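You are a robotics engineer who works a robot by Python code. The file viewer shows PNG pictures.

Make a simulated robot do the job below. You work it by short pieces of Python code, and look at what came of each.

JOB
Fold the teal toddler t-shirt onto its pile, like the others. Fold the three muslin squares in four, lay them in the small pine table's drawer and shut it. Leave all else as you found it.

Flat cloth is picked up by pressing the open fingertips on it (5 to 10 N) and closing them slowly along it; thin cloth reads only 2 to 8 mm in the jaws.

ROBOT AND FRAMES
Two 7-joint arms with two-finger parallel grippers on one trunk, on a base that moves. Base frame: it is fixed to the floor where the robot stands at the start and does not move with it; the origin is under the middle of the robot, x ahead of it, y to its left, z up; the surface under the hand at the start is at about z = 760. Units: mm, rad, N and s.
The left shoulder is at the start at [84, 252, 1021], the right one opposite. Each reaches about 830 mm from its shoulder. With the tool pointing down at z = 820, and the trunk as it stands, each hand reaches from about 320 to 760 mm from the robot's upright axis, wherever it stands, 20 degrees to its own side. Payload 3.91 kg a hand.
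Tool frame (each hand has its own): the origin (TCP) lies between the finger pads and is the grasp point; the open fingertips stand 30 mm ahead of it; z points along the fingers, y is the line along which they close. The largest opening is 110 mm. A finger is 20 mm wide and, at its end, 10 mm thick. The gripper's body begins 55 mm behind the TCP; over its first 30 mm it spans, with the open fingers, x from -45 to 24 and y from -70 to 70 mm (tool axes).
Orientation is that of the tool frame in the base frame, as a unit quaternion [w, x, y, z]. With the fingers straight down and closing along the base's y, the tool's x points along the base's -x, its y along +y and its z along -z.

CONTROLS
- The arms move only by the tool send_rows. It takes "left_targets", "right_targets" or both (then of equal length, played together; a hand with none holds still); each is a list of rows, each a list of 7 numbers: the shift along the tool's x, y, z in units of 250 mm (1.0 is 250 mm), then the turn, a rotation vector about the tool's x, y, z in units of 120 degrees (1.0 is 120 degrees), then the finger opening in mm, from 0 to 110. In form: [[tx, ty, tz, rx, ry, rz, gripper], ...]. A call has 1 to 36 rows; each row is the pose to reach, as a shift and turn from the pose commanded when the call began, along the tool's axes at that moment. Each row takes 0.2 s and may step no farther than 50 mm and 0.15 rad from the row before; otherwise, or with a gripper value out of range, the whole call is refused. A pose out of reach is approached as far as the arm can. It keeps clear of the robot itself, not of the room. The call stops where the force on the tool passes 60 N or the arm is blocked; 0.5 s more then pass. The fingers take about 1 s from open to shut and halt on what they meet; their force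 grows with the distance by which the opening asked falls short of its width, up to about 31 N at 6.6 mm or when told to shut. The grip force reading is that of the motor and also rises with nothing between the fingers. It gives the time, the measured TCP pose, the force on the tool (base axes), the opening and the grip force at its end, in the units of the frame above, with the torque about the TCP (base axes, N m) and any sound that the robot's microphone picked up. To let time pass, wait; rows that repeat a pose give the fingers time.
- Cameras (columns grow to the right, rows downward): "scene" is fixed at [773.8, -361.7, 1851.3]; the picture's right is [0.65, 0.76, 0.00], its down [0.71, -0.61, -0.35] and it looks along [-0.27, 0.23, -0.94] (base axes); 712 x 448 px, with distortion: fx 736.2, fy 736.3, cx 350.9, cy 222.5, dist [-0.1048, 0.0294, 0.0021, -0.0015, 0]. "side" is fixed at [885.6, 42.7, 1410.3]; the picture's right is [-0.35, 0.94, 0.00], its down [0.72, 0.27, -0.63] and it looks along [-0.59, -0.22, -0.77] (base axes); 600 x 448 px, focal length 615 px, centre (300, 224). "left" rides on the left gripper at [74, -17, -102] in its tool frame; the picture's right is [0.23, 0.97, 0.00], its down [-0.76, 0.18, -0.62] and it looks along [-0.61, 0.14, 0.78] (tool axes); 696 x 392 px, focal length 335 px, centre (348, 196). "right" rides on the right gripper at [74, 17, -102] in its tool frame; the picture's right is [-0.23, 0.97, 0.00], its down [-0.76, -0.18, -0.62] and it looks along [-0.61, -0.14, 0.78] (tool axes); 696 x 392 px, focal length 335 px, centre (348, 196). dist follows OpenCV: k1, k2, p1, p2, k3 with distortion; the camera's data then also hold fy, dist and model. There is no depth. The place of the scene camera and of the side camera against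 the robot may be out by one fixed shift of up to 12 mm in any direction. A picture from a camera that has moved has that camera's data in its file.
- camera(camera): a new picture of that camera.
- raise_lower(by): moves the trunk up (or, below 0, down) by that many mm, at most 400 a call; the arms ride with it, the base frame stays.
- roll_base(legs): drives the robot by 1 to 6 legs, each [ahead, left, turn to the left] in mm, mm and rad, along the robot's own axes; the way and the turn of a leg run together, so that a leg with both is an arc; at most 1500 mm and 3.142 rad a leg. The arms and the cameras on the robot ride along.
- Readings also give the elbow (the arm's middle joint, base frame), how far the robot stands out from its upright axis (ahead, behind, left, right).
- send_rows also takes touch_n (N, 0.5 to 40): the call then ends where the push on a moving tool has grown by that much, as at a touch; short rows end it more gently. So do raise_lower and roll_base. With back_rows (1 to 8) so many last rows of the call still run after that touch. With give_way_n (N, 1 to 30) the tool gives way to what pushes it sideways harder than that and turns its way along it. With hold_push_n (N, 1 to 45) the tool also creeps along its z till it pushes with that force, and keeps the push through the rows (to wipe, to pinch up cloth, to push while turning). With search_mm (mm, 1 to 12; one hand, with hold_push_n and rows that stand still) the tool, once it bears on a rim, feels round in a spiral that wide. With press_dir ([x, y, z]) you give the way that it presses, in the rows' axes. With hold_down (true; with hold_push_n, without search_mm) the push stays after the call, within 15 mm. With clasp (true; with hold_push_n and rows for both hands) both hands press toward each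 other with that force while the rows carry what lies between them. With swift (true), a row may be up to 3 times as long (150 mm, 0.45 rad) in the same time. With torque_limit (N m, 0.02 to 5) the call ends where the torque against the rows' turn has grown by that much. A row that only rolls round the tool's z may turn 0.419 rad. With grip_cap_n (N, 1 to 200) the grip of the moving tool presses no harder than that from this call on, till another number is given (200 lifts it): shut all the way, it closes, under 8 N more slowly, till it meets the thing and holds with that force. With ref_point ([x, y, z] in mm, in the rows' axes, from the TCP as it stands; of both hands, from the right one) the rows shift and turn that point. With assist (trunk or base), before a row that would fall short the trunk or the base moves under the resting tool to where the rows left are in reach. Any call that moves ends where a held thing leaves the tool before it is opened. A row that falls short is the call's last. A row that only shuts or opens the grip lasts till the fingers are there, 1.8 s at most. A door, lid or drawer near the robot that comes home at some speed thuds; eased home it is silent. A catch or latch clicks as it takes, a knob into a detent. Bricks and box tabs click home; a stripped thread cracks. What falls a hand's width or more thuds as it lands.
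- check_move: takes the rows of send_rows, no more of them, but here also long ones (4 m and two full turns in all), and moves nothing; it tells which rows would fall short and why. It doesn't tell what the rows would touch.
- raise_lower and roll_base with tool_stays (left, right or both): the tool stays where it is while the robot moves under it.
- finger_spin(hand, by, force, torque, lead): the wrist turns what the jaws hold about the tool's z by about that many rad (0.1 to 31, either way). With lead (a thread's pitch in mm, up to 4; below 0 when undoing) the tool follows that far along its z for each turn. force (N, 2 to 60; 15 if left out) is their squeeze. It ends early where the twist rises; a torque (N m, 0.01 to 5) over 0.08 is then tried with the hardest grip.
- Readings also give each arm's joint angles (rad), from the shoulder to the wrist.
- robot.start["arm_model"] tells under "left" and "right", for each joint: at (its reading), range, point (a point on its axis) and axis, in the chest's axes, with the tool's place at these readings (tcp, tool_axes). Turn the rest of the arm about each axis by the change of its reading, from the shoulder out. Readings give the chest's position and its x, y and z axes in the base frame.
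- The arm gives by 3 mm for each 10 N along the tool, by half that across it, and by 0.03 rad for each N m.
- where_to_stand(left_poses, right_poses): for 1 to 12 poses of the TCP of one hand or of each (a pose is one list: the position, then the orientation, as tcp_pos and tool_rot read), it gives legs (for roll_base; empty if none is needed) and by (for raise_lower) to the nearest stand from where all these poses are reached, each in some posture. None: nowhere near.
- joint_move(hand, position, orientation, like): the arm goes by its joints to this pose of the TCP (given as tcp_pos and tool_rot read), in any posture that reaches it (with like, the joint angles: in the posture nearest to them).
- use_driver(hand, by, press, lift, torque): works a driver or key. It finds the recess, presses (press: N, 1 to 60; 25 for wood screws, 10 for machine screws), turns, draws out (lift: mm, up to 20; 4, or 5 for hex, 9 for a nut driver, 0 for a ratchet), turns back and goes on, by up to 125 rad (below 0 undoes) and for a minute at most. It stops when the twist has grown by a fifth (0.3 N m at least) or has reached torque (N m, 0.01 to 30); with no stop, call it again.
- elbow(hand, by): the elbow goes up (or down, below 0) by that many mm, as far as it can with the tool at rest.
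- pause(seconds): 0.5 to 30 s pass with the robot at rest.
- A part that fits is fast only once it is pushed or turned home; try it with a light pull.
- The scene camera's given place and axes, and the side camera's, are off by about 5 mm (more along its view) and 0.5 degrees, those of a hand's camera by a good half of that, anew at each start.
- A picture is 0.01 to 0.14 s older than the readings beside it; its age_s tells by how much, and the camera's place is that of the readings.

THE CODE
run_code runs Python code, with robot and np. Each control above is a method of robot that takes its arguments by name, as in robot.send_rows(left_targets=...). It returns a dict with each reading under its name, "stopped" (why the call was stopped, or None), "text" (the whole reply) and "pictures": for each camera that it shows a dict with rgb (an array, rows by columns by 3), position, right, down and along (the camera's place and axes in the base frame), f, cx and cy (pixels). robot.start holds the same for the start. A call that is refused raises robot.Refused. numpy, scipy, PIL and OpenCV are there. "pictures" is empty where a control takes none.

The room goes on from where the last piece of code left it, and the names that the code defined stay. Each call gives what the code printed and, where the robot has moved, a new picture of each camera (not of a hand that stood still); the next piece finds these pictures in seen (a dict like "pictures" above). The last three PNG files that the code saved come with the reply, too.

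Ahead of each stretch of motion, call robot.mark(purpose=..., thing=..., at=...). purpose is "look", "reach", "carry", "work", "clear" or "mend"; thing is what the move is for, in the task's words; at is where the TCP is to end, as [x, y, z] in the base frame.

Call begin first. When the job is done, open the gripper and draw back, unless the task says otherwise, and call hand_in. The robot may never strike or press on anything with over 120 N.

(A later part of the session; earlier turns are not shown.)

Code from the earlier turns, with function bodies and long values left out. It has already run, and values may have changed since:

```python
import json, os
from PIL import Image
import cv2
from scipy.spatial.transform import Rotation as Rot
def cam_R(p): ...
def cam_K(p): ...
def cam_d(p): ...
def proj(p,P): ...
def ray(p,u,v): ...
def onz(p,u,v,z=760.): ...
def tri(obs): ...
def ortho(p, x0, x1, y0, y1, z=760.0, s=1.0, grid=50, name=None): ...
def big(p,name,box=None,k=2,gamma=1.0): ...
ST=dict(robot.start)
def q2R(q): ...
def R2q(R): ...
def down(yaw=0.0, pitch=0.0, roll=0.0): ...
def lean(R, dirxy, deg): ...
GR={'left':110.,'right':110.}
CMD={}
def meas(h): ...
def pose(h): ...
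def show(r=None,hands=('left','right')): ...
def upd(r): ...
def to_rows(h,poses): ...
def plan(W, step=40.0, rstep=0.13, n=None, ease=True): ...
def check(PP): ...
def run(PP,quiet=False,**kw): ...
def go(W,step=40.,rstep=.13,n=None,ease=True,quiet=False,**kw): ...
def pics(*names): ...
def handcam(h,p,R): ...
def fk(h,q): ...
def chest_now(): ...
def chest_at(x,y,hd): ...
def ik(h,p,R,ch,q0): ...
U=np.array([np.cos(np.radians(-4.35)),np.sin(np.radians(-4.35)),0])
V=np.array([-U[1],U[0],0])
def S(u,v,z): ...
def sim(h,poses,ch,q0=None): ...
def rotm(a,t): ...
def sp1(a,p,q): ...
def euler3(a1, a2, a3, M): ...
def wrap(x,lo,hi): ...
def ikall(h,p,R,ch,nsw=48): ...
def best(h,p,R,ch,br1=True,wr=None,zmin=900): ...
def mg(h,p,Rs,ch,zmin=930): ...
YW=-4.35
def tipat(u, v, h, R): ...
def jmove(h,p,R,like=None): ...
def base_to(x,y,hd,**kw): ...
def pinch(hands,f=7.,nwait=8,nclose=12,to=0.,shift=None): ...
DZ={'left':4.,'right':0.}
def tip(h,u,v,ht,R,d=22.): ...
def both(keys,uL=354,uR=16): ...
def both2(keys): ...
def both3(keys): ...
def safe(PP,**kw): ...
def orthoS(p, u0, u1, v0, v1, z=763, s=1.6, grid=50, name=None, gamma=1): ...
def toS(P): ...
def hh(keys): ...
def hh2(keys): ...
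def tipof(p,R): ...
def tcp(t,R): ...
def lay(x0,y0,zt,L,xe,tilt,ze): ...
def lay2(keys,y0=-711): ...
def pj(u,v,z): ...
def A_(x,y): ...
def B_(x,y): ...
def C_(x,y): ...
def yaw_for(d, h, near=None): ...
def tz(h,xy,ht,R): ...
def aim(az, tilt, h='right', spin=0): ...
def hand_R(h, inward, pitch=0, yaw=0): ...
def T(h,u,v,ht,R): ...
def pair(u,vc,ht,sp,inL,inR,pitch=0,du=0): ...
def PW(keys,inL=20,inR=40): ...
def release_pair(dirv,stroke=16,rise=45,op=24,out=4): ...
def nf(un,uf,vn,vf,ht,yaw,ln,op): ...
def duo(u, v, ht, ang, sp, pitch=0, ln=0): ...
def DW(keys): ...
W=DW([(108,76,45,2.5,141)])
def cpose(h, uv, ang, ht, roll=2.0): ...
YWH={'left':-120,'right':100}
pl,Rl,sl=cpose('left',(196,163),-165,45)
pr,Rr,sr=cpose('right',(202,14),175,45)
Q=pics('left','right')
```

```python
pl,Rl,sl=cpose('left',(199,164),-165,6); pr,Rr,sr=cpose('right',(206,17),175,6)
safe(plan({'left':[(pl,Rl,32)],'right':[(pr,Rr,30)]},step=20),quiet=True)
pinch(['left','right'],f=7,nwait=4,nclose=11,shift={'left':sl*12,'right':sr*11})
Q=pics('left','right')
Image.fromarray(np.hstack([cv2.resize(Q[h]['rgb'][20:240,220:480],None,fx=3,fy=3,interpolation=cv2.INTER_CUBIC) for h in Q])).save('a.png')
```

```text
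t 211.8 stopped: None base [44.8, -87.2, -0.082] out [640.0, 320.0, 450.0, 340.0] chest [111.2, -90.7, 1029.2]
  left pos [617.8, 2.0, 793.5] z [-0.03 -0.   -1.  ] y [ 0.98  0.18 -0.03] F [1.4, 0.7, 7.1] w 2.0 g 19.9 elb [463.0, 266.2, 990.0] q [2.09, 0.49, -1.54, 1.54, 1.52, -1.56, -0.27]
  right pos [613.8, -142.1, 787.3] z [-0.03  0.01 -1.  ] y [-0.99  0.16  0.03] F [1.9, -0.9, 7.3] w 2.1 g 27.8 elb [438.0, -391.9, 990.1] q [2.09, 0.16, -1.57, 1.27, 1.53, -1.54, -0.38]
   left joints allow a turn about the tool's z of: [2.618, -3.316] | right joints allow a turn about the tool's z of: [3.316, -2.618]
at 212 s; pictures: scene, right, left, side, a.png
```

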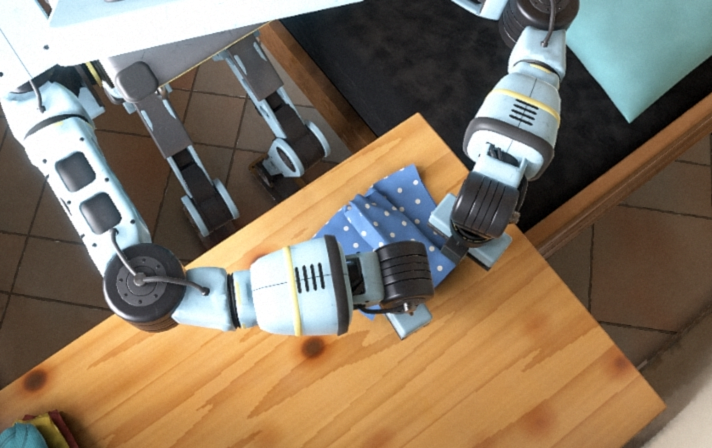

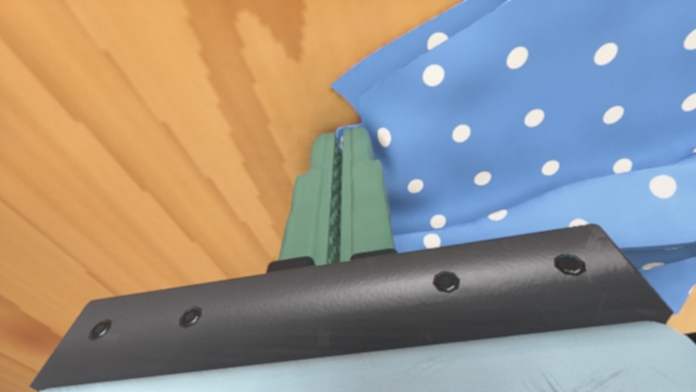

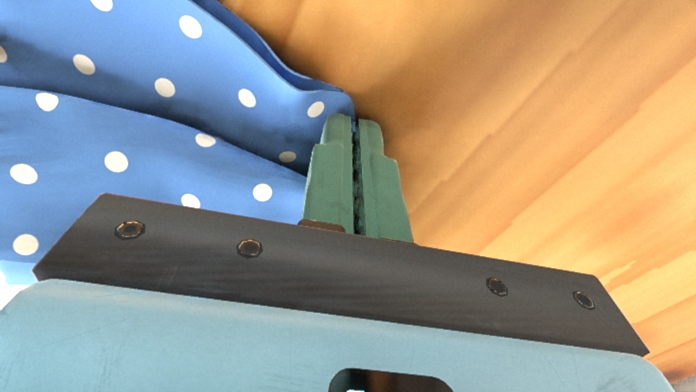

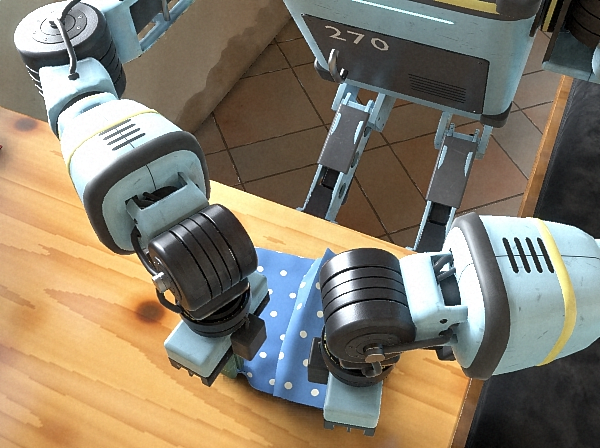

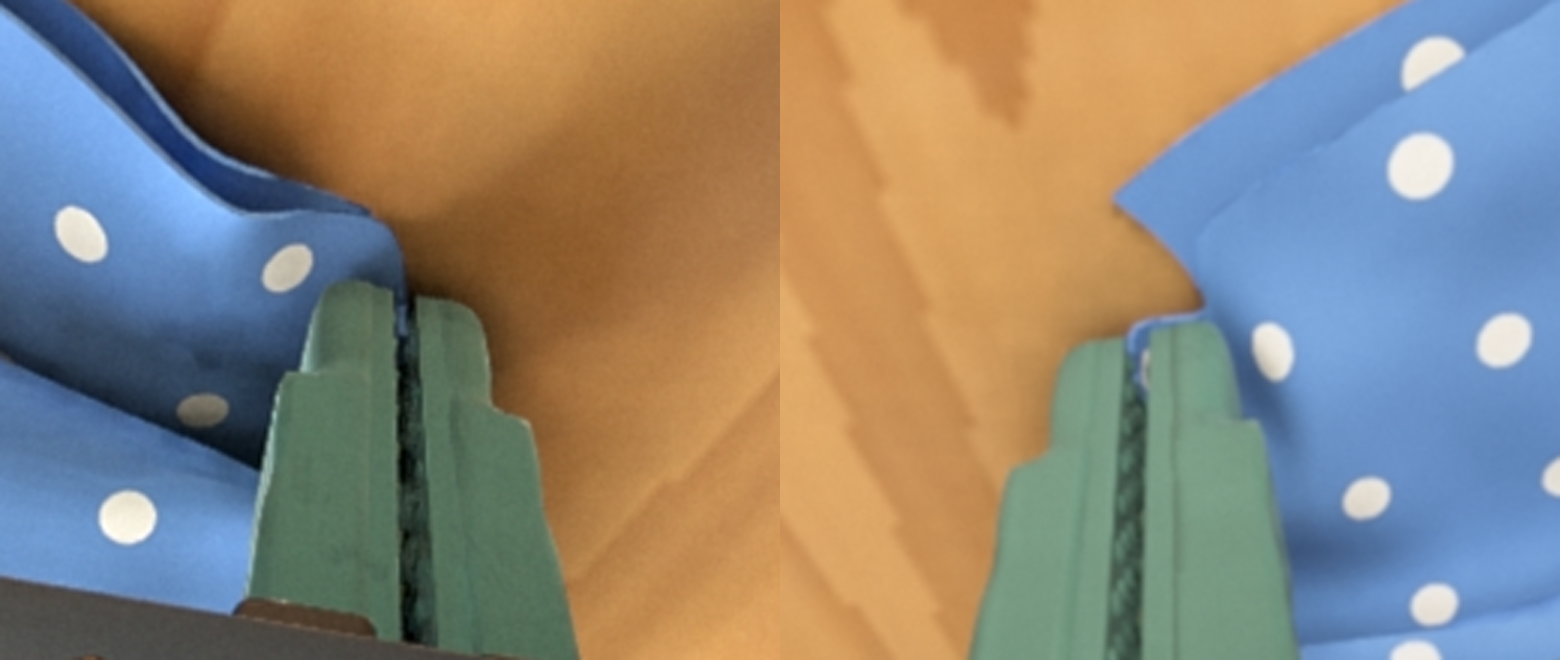

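```python
CMD.clear()
kk=[(195,85,70,215,0),(215,72,200,305,5),(250,62,345,322,15)]
k1=[(240,62,318,324,15),(150,62,262,324,10),(22,62,222,324,5)]
robot.mark(purpose='work',thing='blue muslin square',at=T('left',170,225,10,hand_R('left',12)).tolist())
if safe(plan(PW(kk,12,10),step=26)):
    Q0=pics('side')
    safe(plan(PW(k1,12,10),step=21))
Q=pics('scene','side')
big(Q0['side'],'b.png',k=1.5)
Image.fromarray(np.hstack([orthoS(Q[c],-60,330,-160,290,z=761,s=2) for c in Q])).save('a.png')
```

```text
t 215.7 stopped: None base [44.8, -87.2, -0.082] out [660.0, 320.0, 460.0, 420.0] chest [111.6, -90.6, 1030.7]
  left pos [675.7, 65.5, 1133.1] z [ 0.24 -0.22 -0.95] y [ 0.96 -0.07  0.26] F [0.0, -0.1, -0.8] w 2.0 g 20.0 elb [437.0, 274.9, 1139.8] q [2.55, 0.51, -1.25, 1.17, 1.68, -1.82, -0.86]
  right pos [650.9, -265.0, 1129.9] z [ 0.26  0.15 -0.95] y [-0.96  0.07 -0.25] F [0.0, 0.1, -0.1] w 2.0 g 27.3 elb [392.9, -457.0, 1152.0] q [2.58, 0.36, -1.3, 1.12, 1.68, -1.8, -0.77]
   left joints allow a turn about the tool's z of: [2.094, -3.84] | right joints allow a turn about the tool's z of: [3.84, -2.094]
t 220.1 stopped: None base [44.9, -87.2, -0.082] out [450.0, 320.0, 580.0, 530.0] chest [111.6, -90.7, 1030.6]
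  left pos [453.6, 82.5, 1016.3] z [ 0.07 -0.21 -0.97] y [ 0.99 -0.07  0.09] F [0.3, -0.4, -0.4] w 2.0 g 20.3 elb [373.9, 398.0, 1076.9] q [2.4, 0.96, -1.18, 2.19, 1.99, -1.72, -0.23]
  right pos [429.3, -251.3, 1010.9] z [ 0.1   0.17 -0.98] y [-0.99  0.07 -0.09] F [0.2, -0.1, 0.0] w 2.0 g 27.2 elb [345.9, -566.1, 1090.9] q [2.41, 0.74, -1.22, 2.16, 1.94, -1.7, -0.08]
   left joints allow a turn about the tool's z of: [2.793, -3.316] | right joints allow a turn about the tool's z of: [3.142, -2.967]
at 221 s; pictures: scene, right, left, side, b.png, a.png
```

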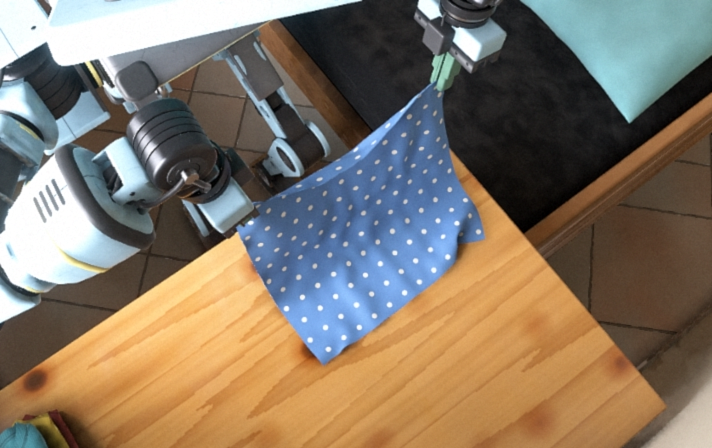

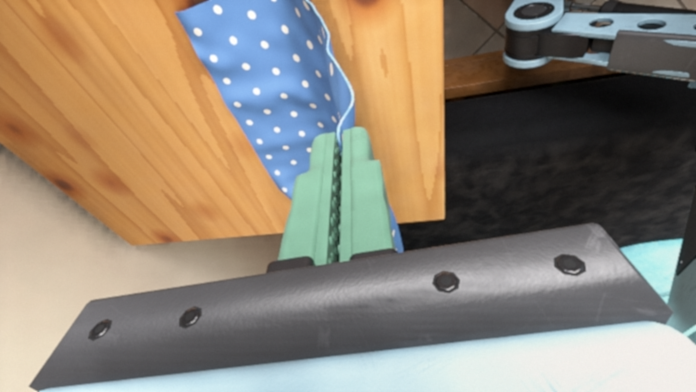

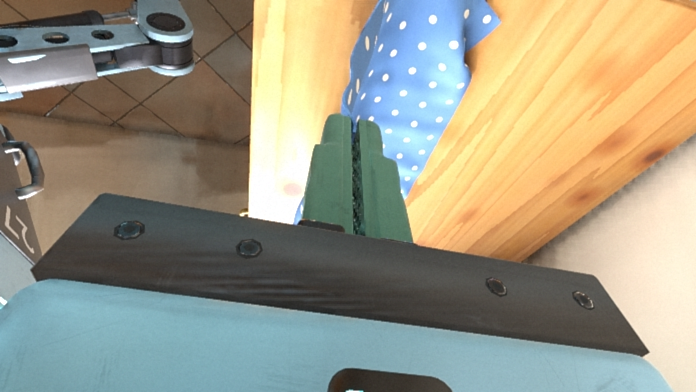

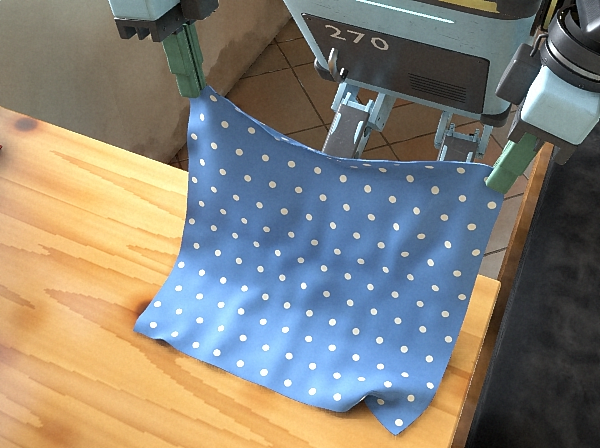

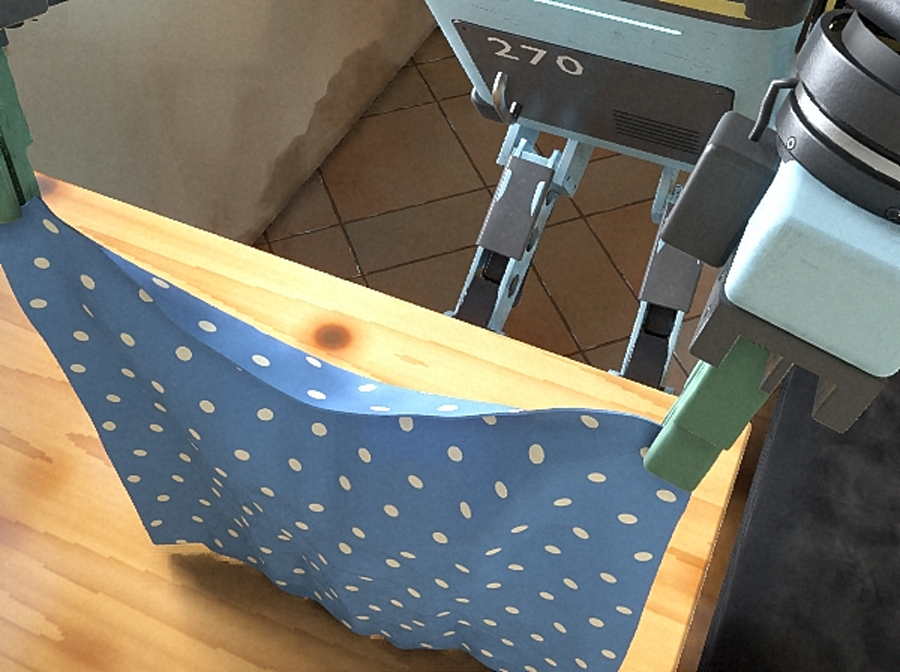

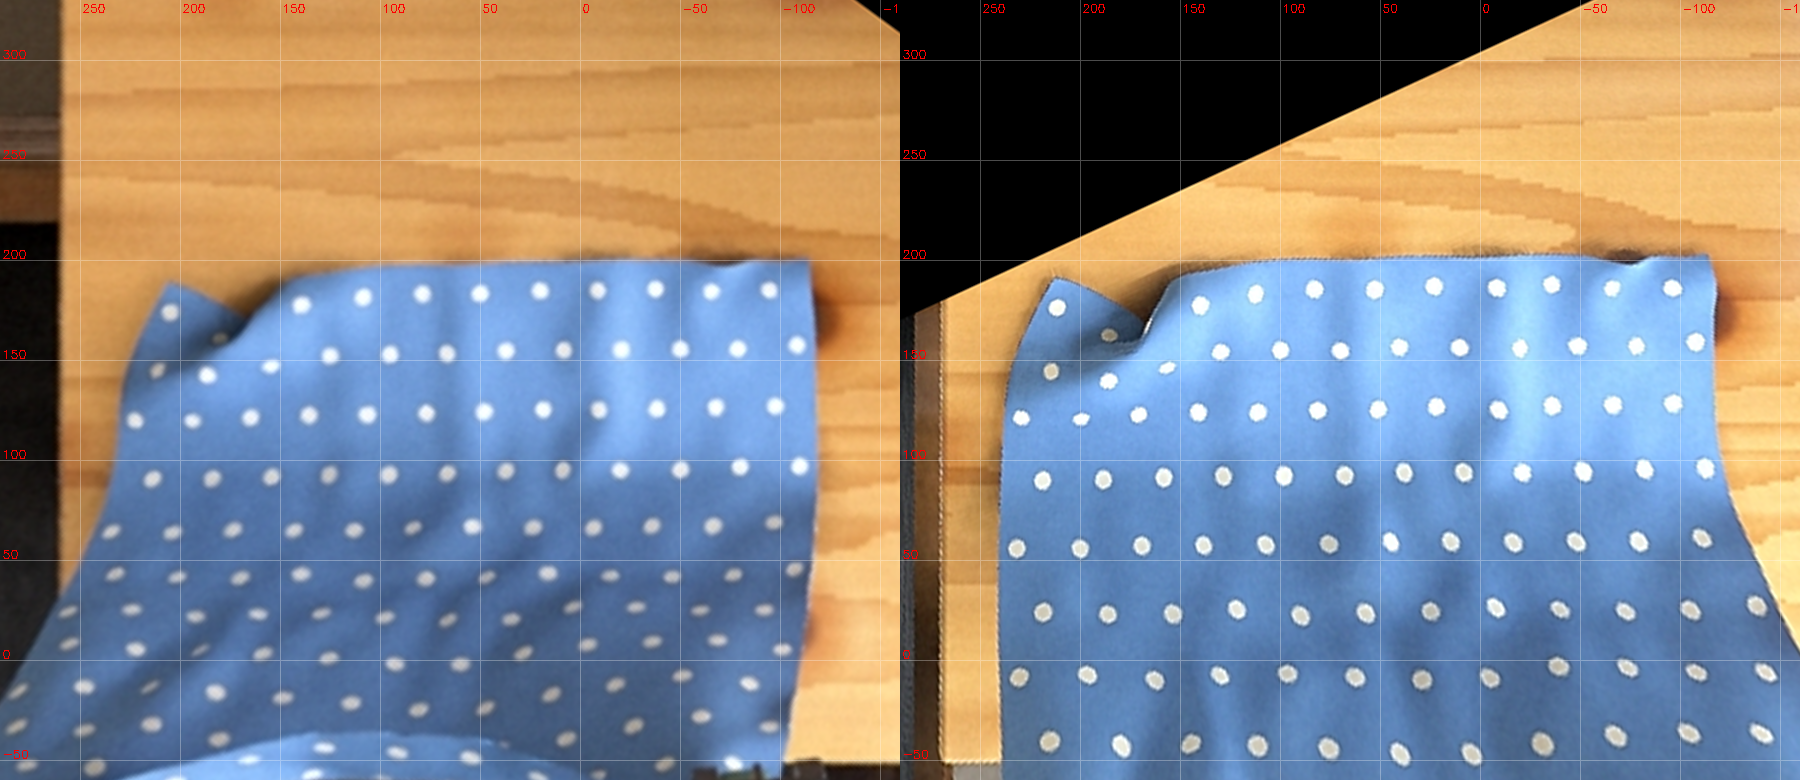

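```python
safe(plan(PW([(10,20,218,334,5),(4,-12,212,335,5)],12,10),step=18))
Q=pics('scene','side')
Image.fromarray(np.hstack([orthoS(Q[c],-60,330,-220,230,z=761,s=2) for c in Q])).save('a.png')
```

```text
t 222.3 stopped: None base [44.8, -87.2, -0.082] out [430.0, 320.0, 530.0, 590.0] chest [111.7, -90.6, 1030.5]
  left pos [430.7, 15.5, 1006.2] z [ 0.06 -0.22 -0.97] y [ 0.99 -0.08  0.08] F [0.3, -1.0, -0.5] w 2.0 g 19.4 elb [412.1, 349.9, 1094.0] q [2.43, 0.77, -1.23, 2.23, 1.97, -1.63, -0.03]
  right pos [405.4, -329.3, 1000.7] z [ 0.1   0.17 -0.98] y [-0.99  0.07 -0.09] F [0.2, 0.7, 0.2] w 2.0 g 27.6 elb [280.0, -625.8, 1069.2] q [2.37, 1.02, -1.17, 2.27, 1.99, -1.73, -0.24]
   left joints allow a turn about the tool's z of: [2.967, -3.142] | right joints allow a turn about the tool's z of: [3.316, -2.793]
at 223 s; pictures: scene, right, left, side, a.png
```

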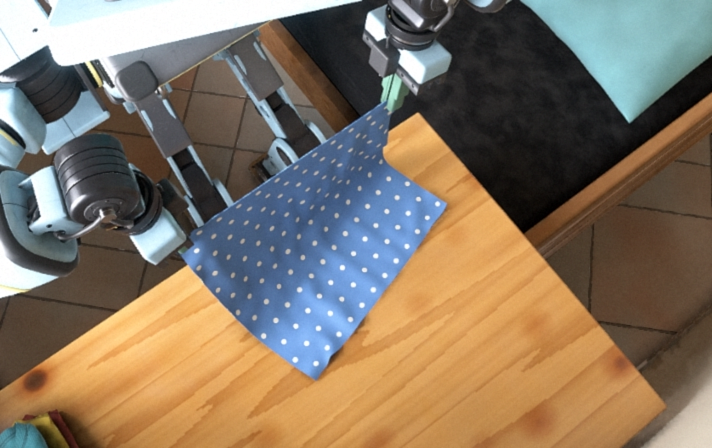

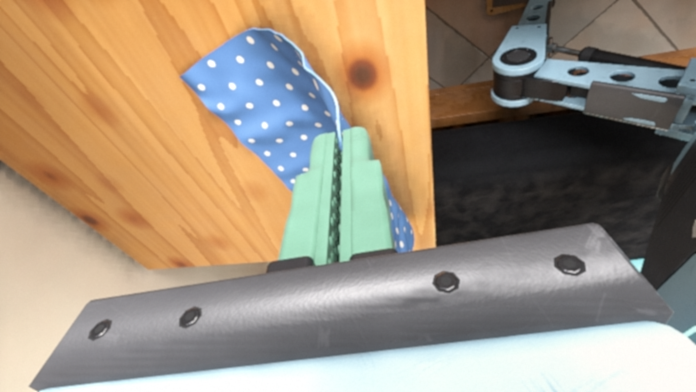

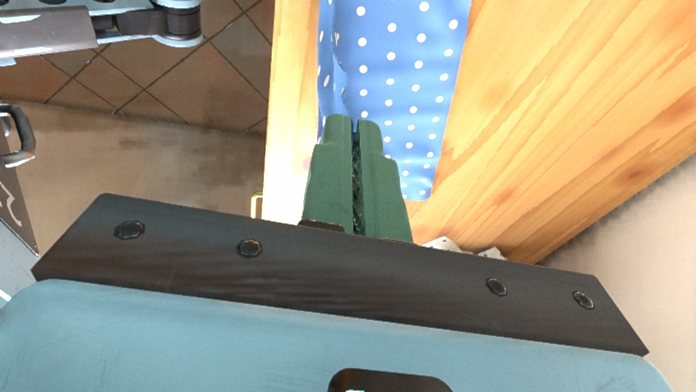

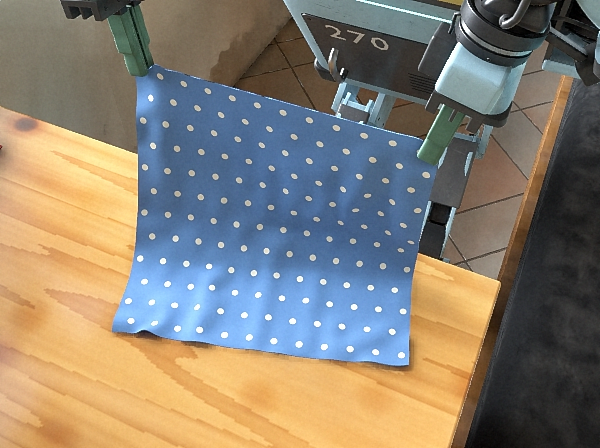

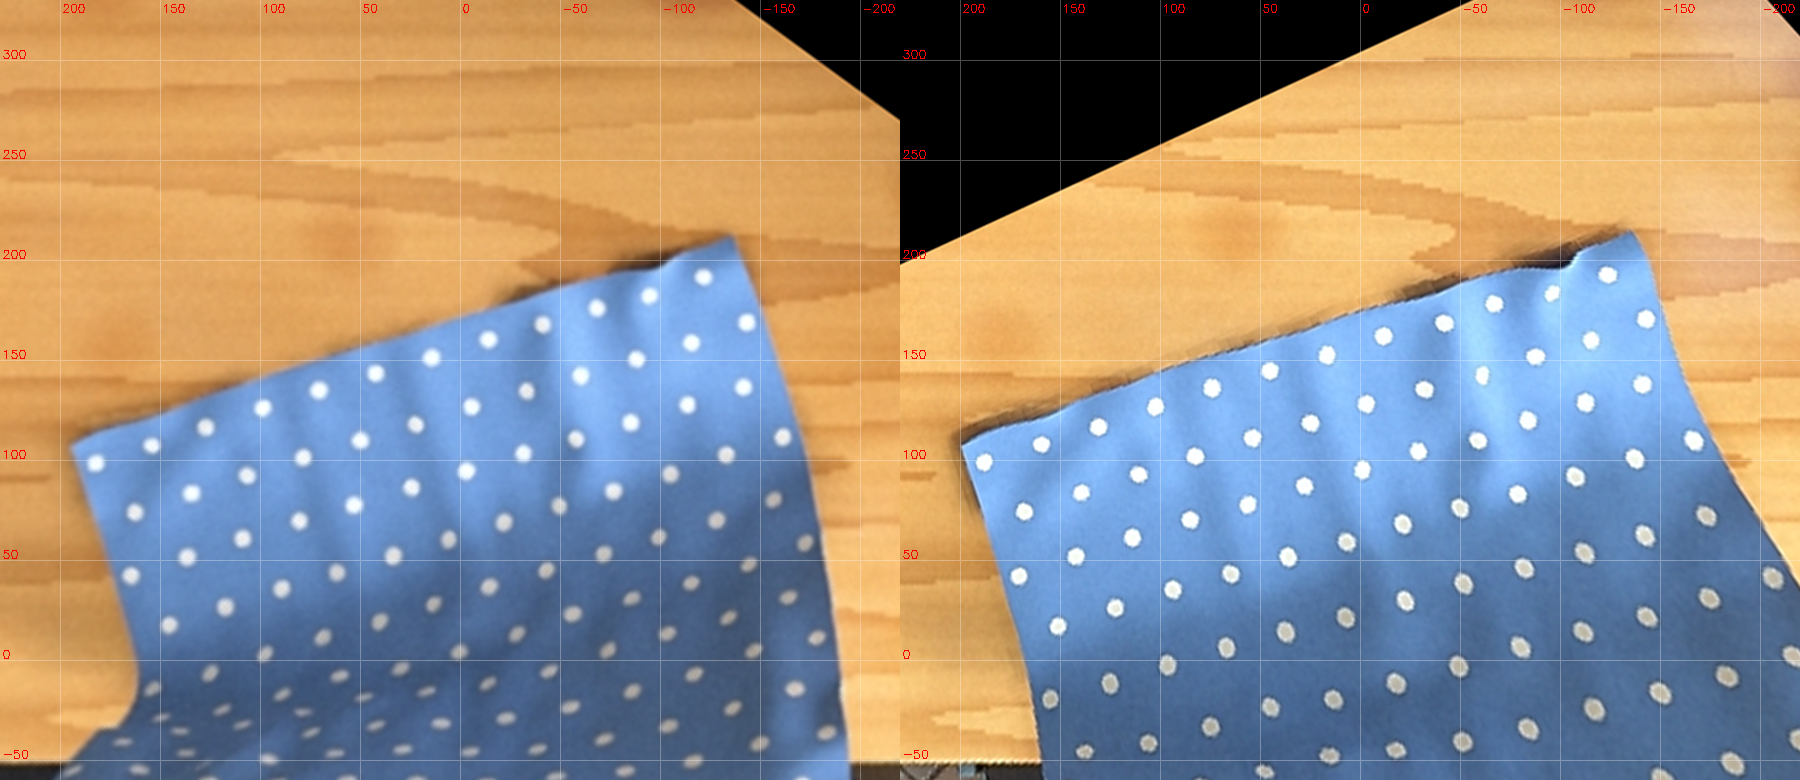

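```python
def pairY(u,v,ht,sp,ang,pt,inL,inR):
    Y=Rot.from_euler('z',ang,degrees=True); e=Y.apply(V); c=S(u,v,760+ht)
    RL=hand_R('left',inL,pt,ang); RR=hand_R('right',inR,pt,ang)
    return (tcp(c+e*sp/2+[0,0,DZ['left']],RL),RL,0),(tcp(c-e*sp/2,RR),RR,0)
def PY(keys,inL=12,inR=10):
    L=[pairY(*k,inL,inR) for k in keys]; return {'left':[a for a,b in L],'right':[b for a,b in L]}
k2=[(8,-14,170,334,9,0),(65,2,136,334,15,-6),(113,17,72,334,17.5,-15),(132,23.5,22,334,17.5,-24),(134,24,9,334,17.5,-26)]
safe(plan(PY(k2),step=22))
Q=pics('scene','side')
Image.fromarray(np.hstack([orthoS(Q[c],-80,300,-220,230,z=762,s=2) for c in Q])).save('a.png')
```

```text
t 226.7 stopped: None base [44.8, -87.2, -0.082] out [730.0, 320.0, 530.0, 410.0] chest [111.3, -90.8, 1031.2]
  left pos [526.0, 39.9, 800.3] z [-0.37 -0.3  -0.88] y [ 0.87  0.21 -0.44] F [0.3, -0.8, -0.5] w 2.0 g 19.6 elb [418.1, 348.9, 973.1] q [1.98, 0.77, -1.47, 1.75, 1.93, -1.48, -0.26]
  right pos [605.3, -295.3, 795.4] z [-0.45  0.07 -0.89] y [-0.88 -0.2   0.43] F [0.1, 0.1, 0.5] w 2.0 g 27.9 elb [419.9, -455.1, 978.3] q [2.04, 0.35, -1.48, 1.03, 1.77, -1.89, -1.12]
   left joints allow a turn about the tool's z of: [2.793, -3.665] | right joints allow a turn about the tool's z of: [4.189, -1.745]
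at 227 s; pictures: scene, right, left, side, a.png
```

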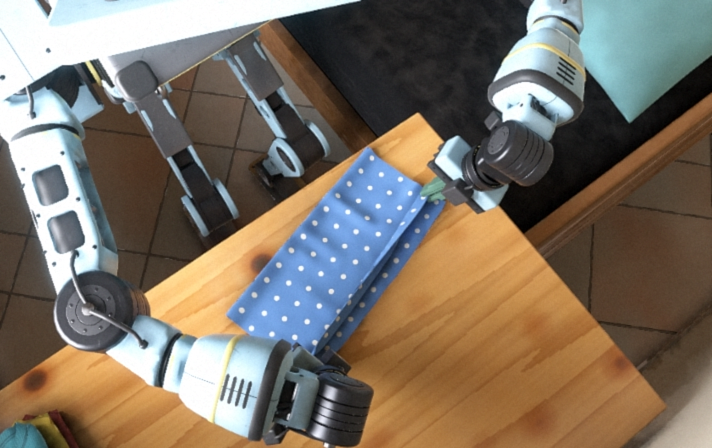

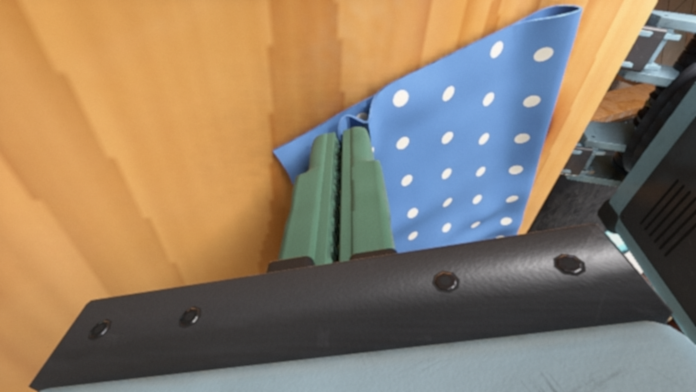

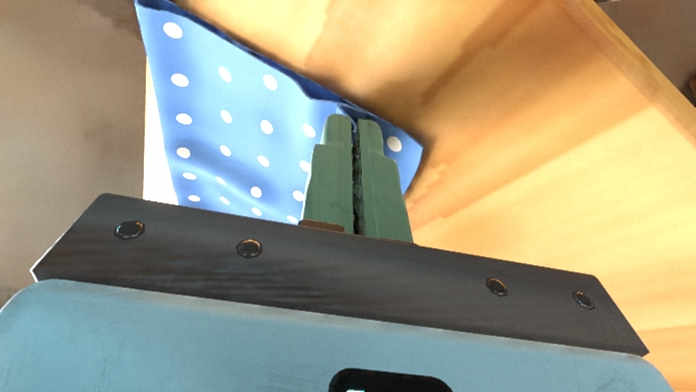

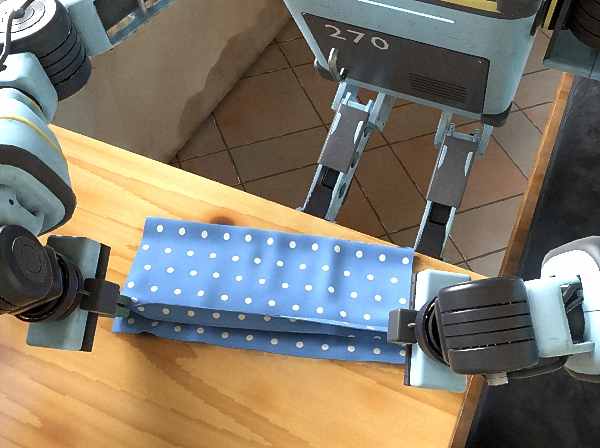

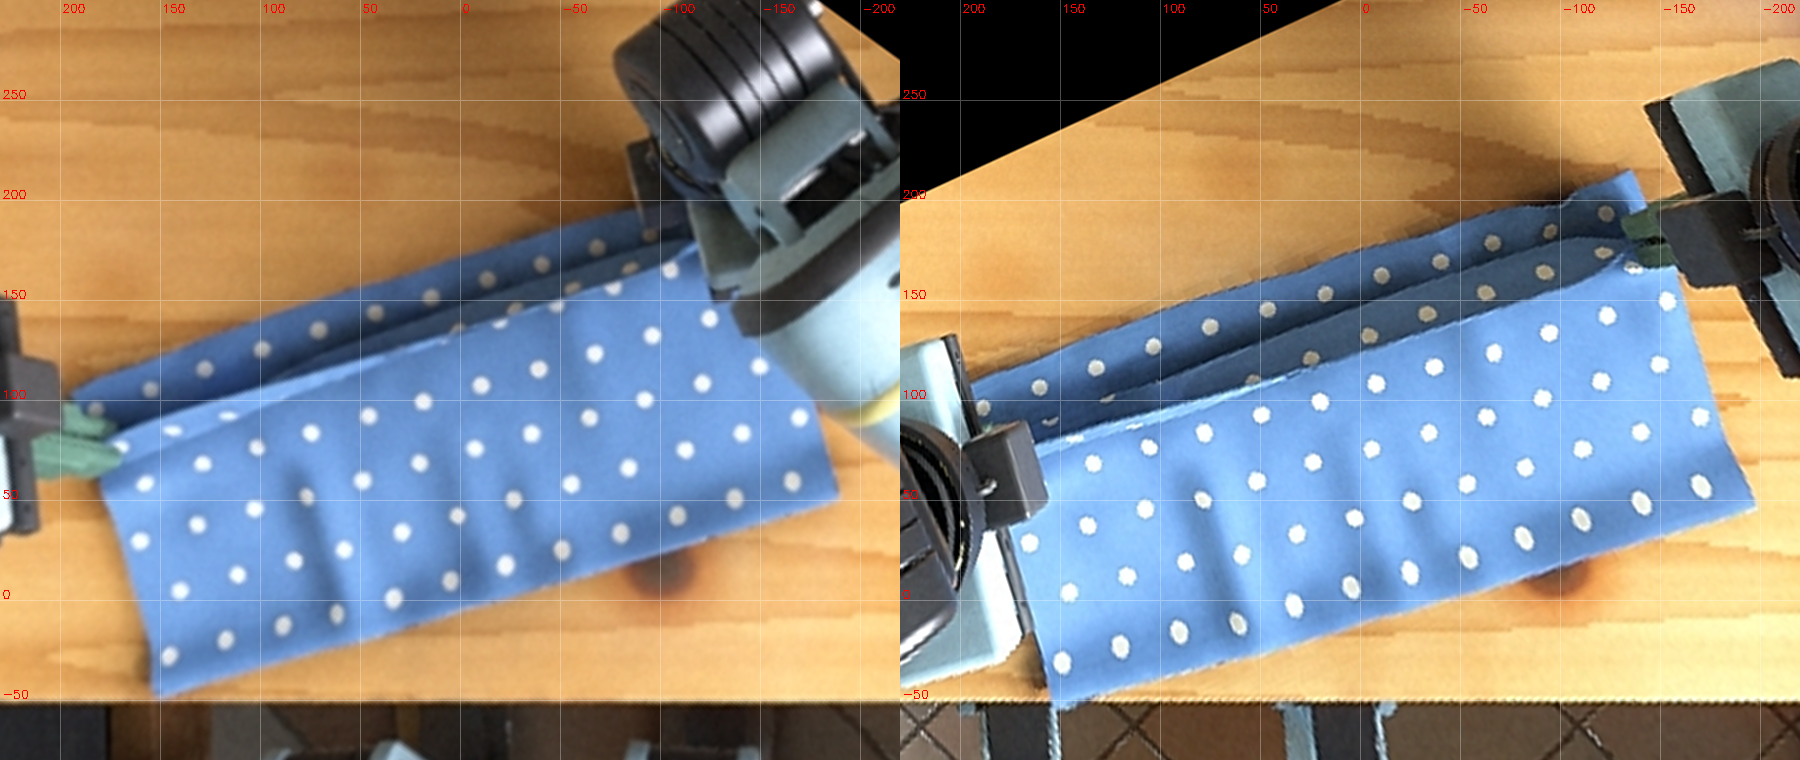

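```python
dF=Rot.from_euler('z',17.5,degrees=True).apply(U)
robot.mark(purpose='clear',thing='blue muslin square',at=S(200,120,900).tolist())
safe(plan(release_pair(dF,stroke=12,out=0),step=11,ease=False),quiet=True)
safe(plan({'left':[(S(215,110,900),down(YW-120),36)],'right':[(S(150,-170,900),down(YW+65),36)]},step=38))
Q=pics('scene','side')
Image.fromarray(np.hstack([orthoS(Q[c],-80,300,-220,230,z=762,s=2) for c in Q])).save('a.png')
import glob
fs=sorted(glob.glob('pics/*_right.json'),key=lambda s:int(os.path.basename(s).split('_')[0])); print(len(fs),open(fs[-1]).read()[:600])
```

```text
t 231.2 stopped: None base [44.9, -87.2, -0.082] out [650.0, 320.0, 390.0, 520.0] chest [111.5, -90.7, 1031.4]
  left pos [639.9, -52.2, 900.6] z [-0. -0. -1.] y [ 0.83 -0.56 -0.  ] F [0.2, -0.1, -0.4] w 36.9 g 0.1 elb [477.2, 207.0, 1051.2] q [2.26, 0.31, -1.49, 1.33, 1.63, -1.69, -1.06]
  right pos [555.0, -325.4, 899.8] z [ 0.  0. -1.] y [-0.87  0.49 -0.  ] F [0.3, -0.1, 0.1] w 37.1 g 0.1 elb [359.0, -562.1, 1054.9] q [2.3, 0.73, -1.53, 1.77, 1.69, -1.67, -0.09]
   left joints allow a turn about the tool's z of: [1.92, -4.014] | right joints allow a turn about the tool's z of: [3.142, -2.793]
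91 {"position": [647.6, -378.1, 882.4], "right": [-0.8897, 0.0221, 0.4561], "down": [0.3231, 0.7362, 0.5946], "along": [-0.3225, 0.6764, -0.6622], "f": 335.2, "cx": 348.0, "cy": 196.0, "age_s": 0.022}
at 231 s; pictures: scene, right, left, side, a.png
```

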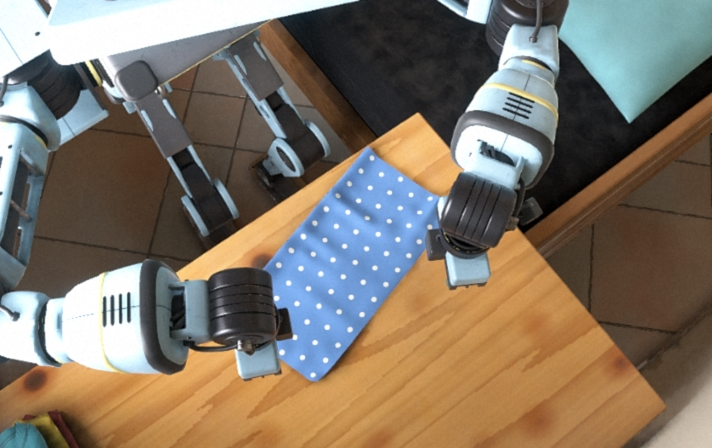

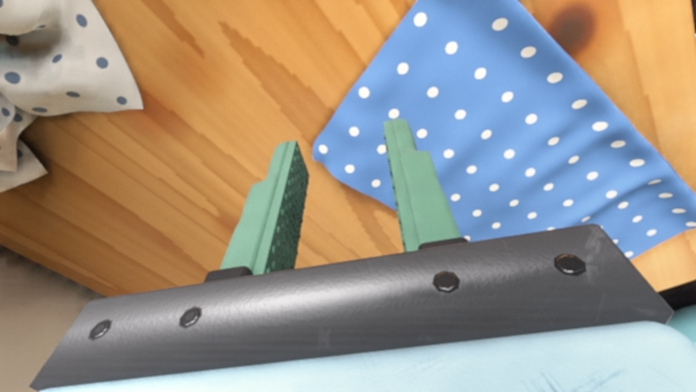

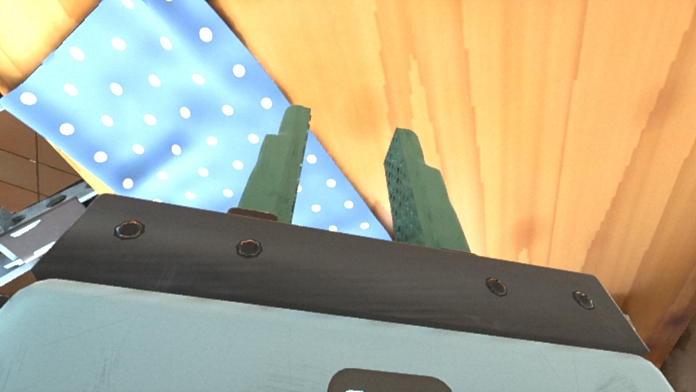

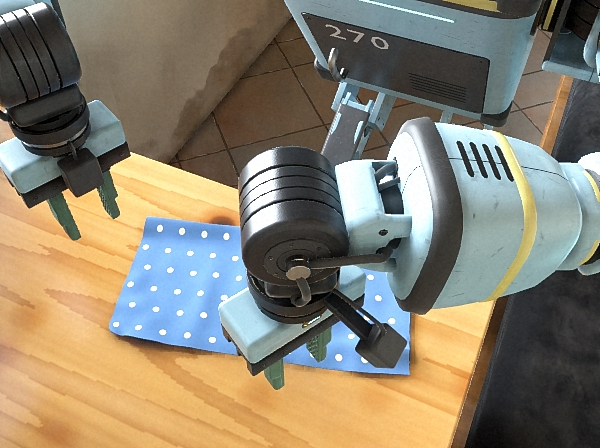

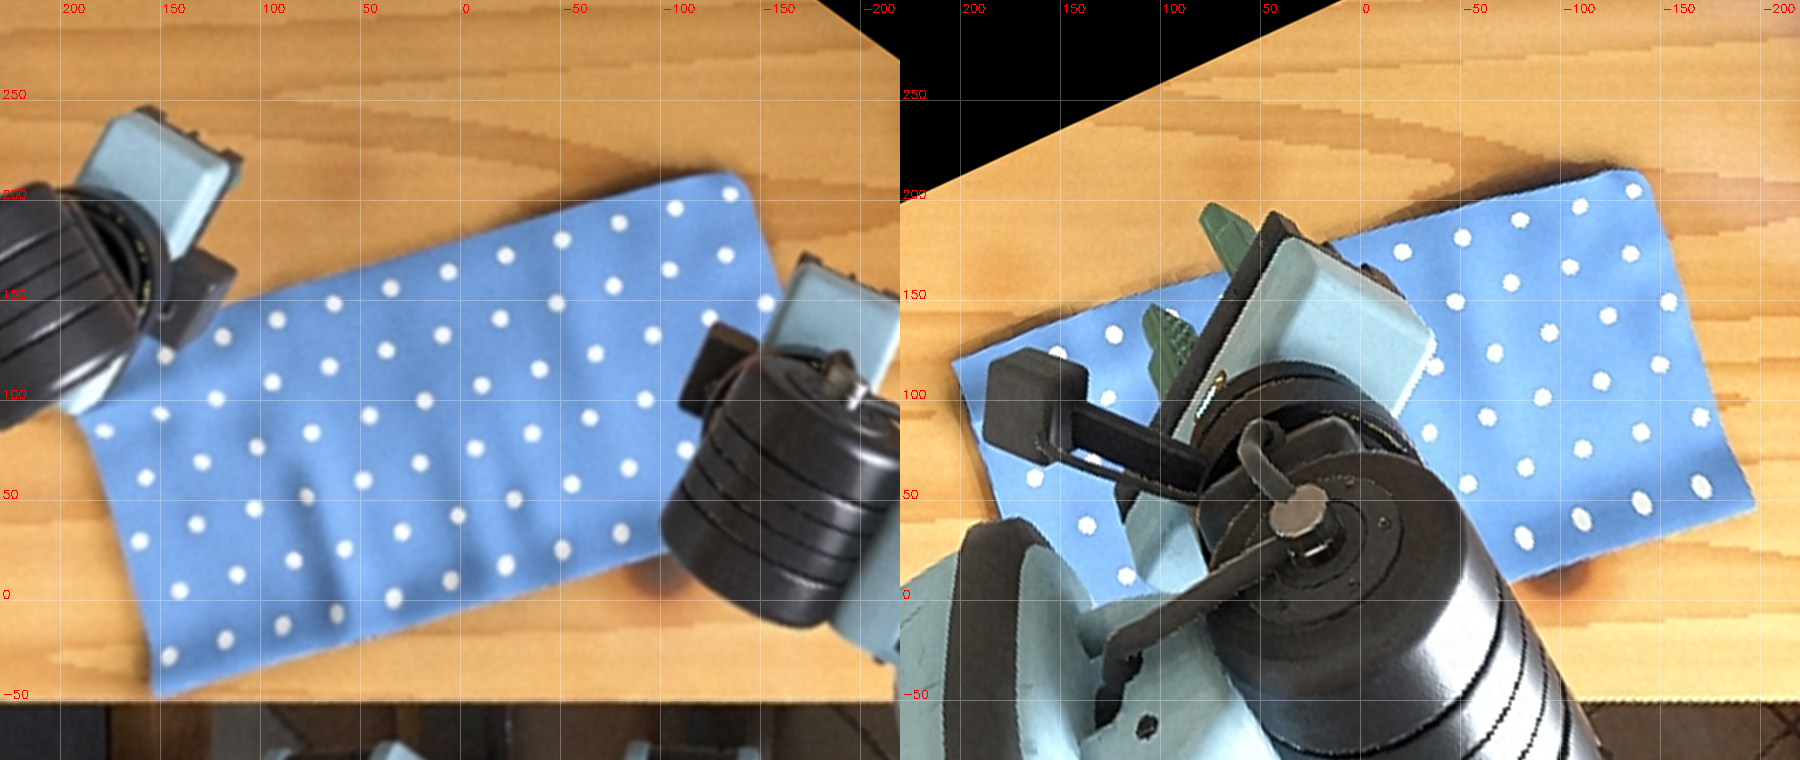

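```python
P=pics('scene','side','left','right')
big(P['scene'],'a.png',k=2); big(P['side'],'b.png',k=2)
im=np.vstack([P['left']['rgb'],P['right']['rgb']]); Image.fromarray(im).resize((1044,1176)).save('c.png')
import os; print(len(os.listdir('pics')), sorted(os.listdir('pics'))[:20])
print(DZ, GR, {k:ST[k] for k in ST if k not in('text','pictures')})
```

```text
746 ['000_left.json', '000_left.png', '000_right.json', '000_right.png', '000_scene.json', '000_scene.png', '000_side.json', '000_side.png', '001_left.json', '001_left.png', '001_right.json', '001_right.png', '001_scene.json', '001_scene.png', '001_side.json', '001_side.png', '003_left.json', '003_left.png', '003_right.json', '003_right.png']
{'left': 4.0, 'right': 0.0} {'left': 36.0, 'right': 36.0} {'stopped': None, 'time_s': 231.2, 'left_tcp_pos': [639.9, -52.2, 900.6], 'left_tool_rot': [0.001, 0.883, 0.469, -0.003], 'left_contact_force': [0.2, -0.1, -0.4], 'left_torque': [0.02, 0.02, 0.0], 'left_width': 36.9, 'left_grip_force': 0.1, 'left_joint angles': [2.264, 0.311, -1.491, 1.33, 1.634, -1.693, -1.061], 'left_elbow': [477.2, 207.0, 1051.2], 'right_tcp_pos': [555.0, -325.4, 899.8], 'right_tool_rot': [0.001, -0.506, 0.862, 0.0], 'right_contact_force': [0.3, -0.1, 0.1], 'right_torque': [0.0, 0.04, 0.0], 'right_width': 37.1, 'right_grip_force': 0.1, 'right_joint angles': [2.3, 0.726, -1.529, 1.77, 1.686, -1.672, -0.086], 'right_elbow': [359.0, -562.1, 1054.9], 'trunk travel left (down, up)': [-279.0, 236.0], 'robot x, y, heading': [44.9, -87.2, -0.082], 'stands out': [650.0, 320.0, 390.0, 520.0], 'chest position': [111.5, -90.7, 1031.4], 'chest axes': [[0.8201, -0.0641, -0.5686], [0.0779, 0.997, 0.0], [0.5669, -0.0443, 0.8226]], 'arm_model': {'left': {'at': [2.50751, 0.45955, -1.54828, 1.71514, 1.89682, -1.69053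, 1.28386], 'range': [[-1.15192, 2.96706], [-0.40143, 2.56563], [-2.56563, 2.56563], [0.03491, 2.51327], [-2.86234, 2.86234], [-2.00713, 2.00713], [-3.00197, 3.00197]], 'point': [[20.0, 182.0, 0.0], [20.0, 252.0, 0.0], [73.0, 296.3, 72.1], [204.1, 372.8, 251.4], [237.2, 288.6, 300.3], [271.8, 90.1, 355.2], [302.8, 89.8, 309.8]], 'axis': [[0.0, -1.0, 0.0], [-0.8056, 0.0, 0.5925], [-0.531, -0.4436, -0.722], [0.8113, -0.0202, -0.5843], [-0.1657, 0.9505, -0.2629], [-0.7909, -0.2873, -0.5403], [-0.5651, 0.0041, 0.825]], 'slides': [False, False, False, False, False, False, False], 'tcp': [379.1, 89.3, 198.4], 'tool_axes': [[-0.8251, -0.0045, -0.565], [-0.0014, 1.0, -0.006], [0.5651, -0.0041, -0.825]]}, 'right': {'at': [0.22218, 2.13122, 0.53913, 2.01795, 2.07973, -1.43553, 0.662], 'range': [[-1.15192, 2.96706], [-0.40143, 2.56563], [-2.56563, 2.56563], [0.03491, 2.51327], [-2.86234, 2.86234], [-2.00713, 2.00713], [-3.00197, 3.00197]], 'point': [[20.0, -182.0, 0.0], [20.0, -252.0, 0.0], [8.3, -336.6, 51.8], [3.3, -525.7, 190.9], [80.4, -484.9, 245.2], [230.6, -357.0, 313.9], [261.7, -357.0, 268.6]], 'axis': [[0.0, -1.0, 0.0], [-0.9754, 0.0, -0.2203], [-0.1171, -0.8471, 0.5184], [-0.661, 0.4561, 0.5959], [0.719, 0.6123, 0.3289], [0.5098, -0.7862, 0.3494], [0.5651, -0.0003, -0.825]], 'slides': [False, False, False, False, False, False, False], 'tcp': [337.9, -357.0, 157.2], 'tool_axes': [[-0.825, -0.0042, -0.5651], [-0.0033, 1.0, -0.0026], [0.5651, -0.0003, -0.825]]}}, "right joints allow a turn about the tool's z of": [3.142, -2.793], "left joints allow a turn about the tool's z of": [1.92, -4.014], 'left_mean force': [-0.41, 0.37, 6.42], 'right_mean force': [0.86, -0.2, 5.89], 'right hand out of reach, approached as far as the arm can': "row 7 (row 7: the arm would meet the robot's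 body; short by 22.0 mm and 0.052 rad)"}
at 231 s; pictures: a.png, b.png, c.png
```

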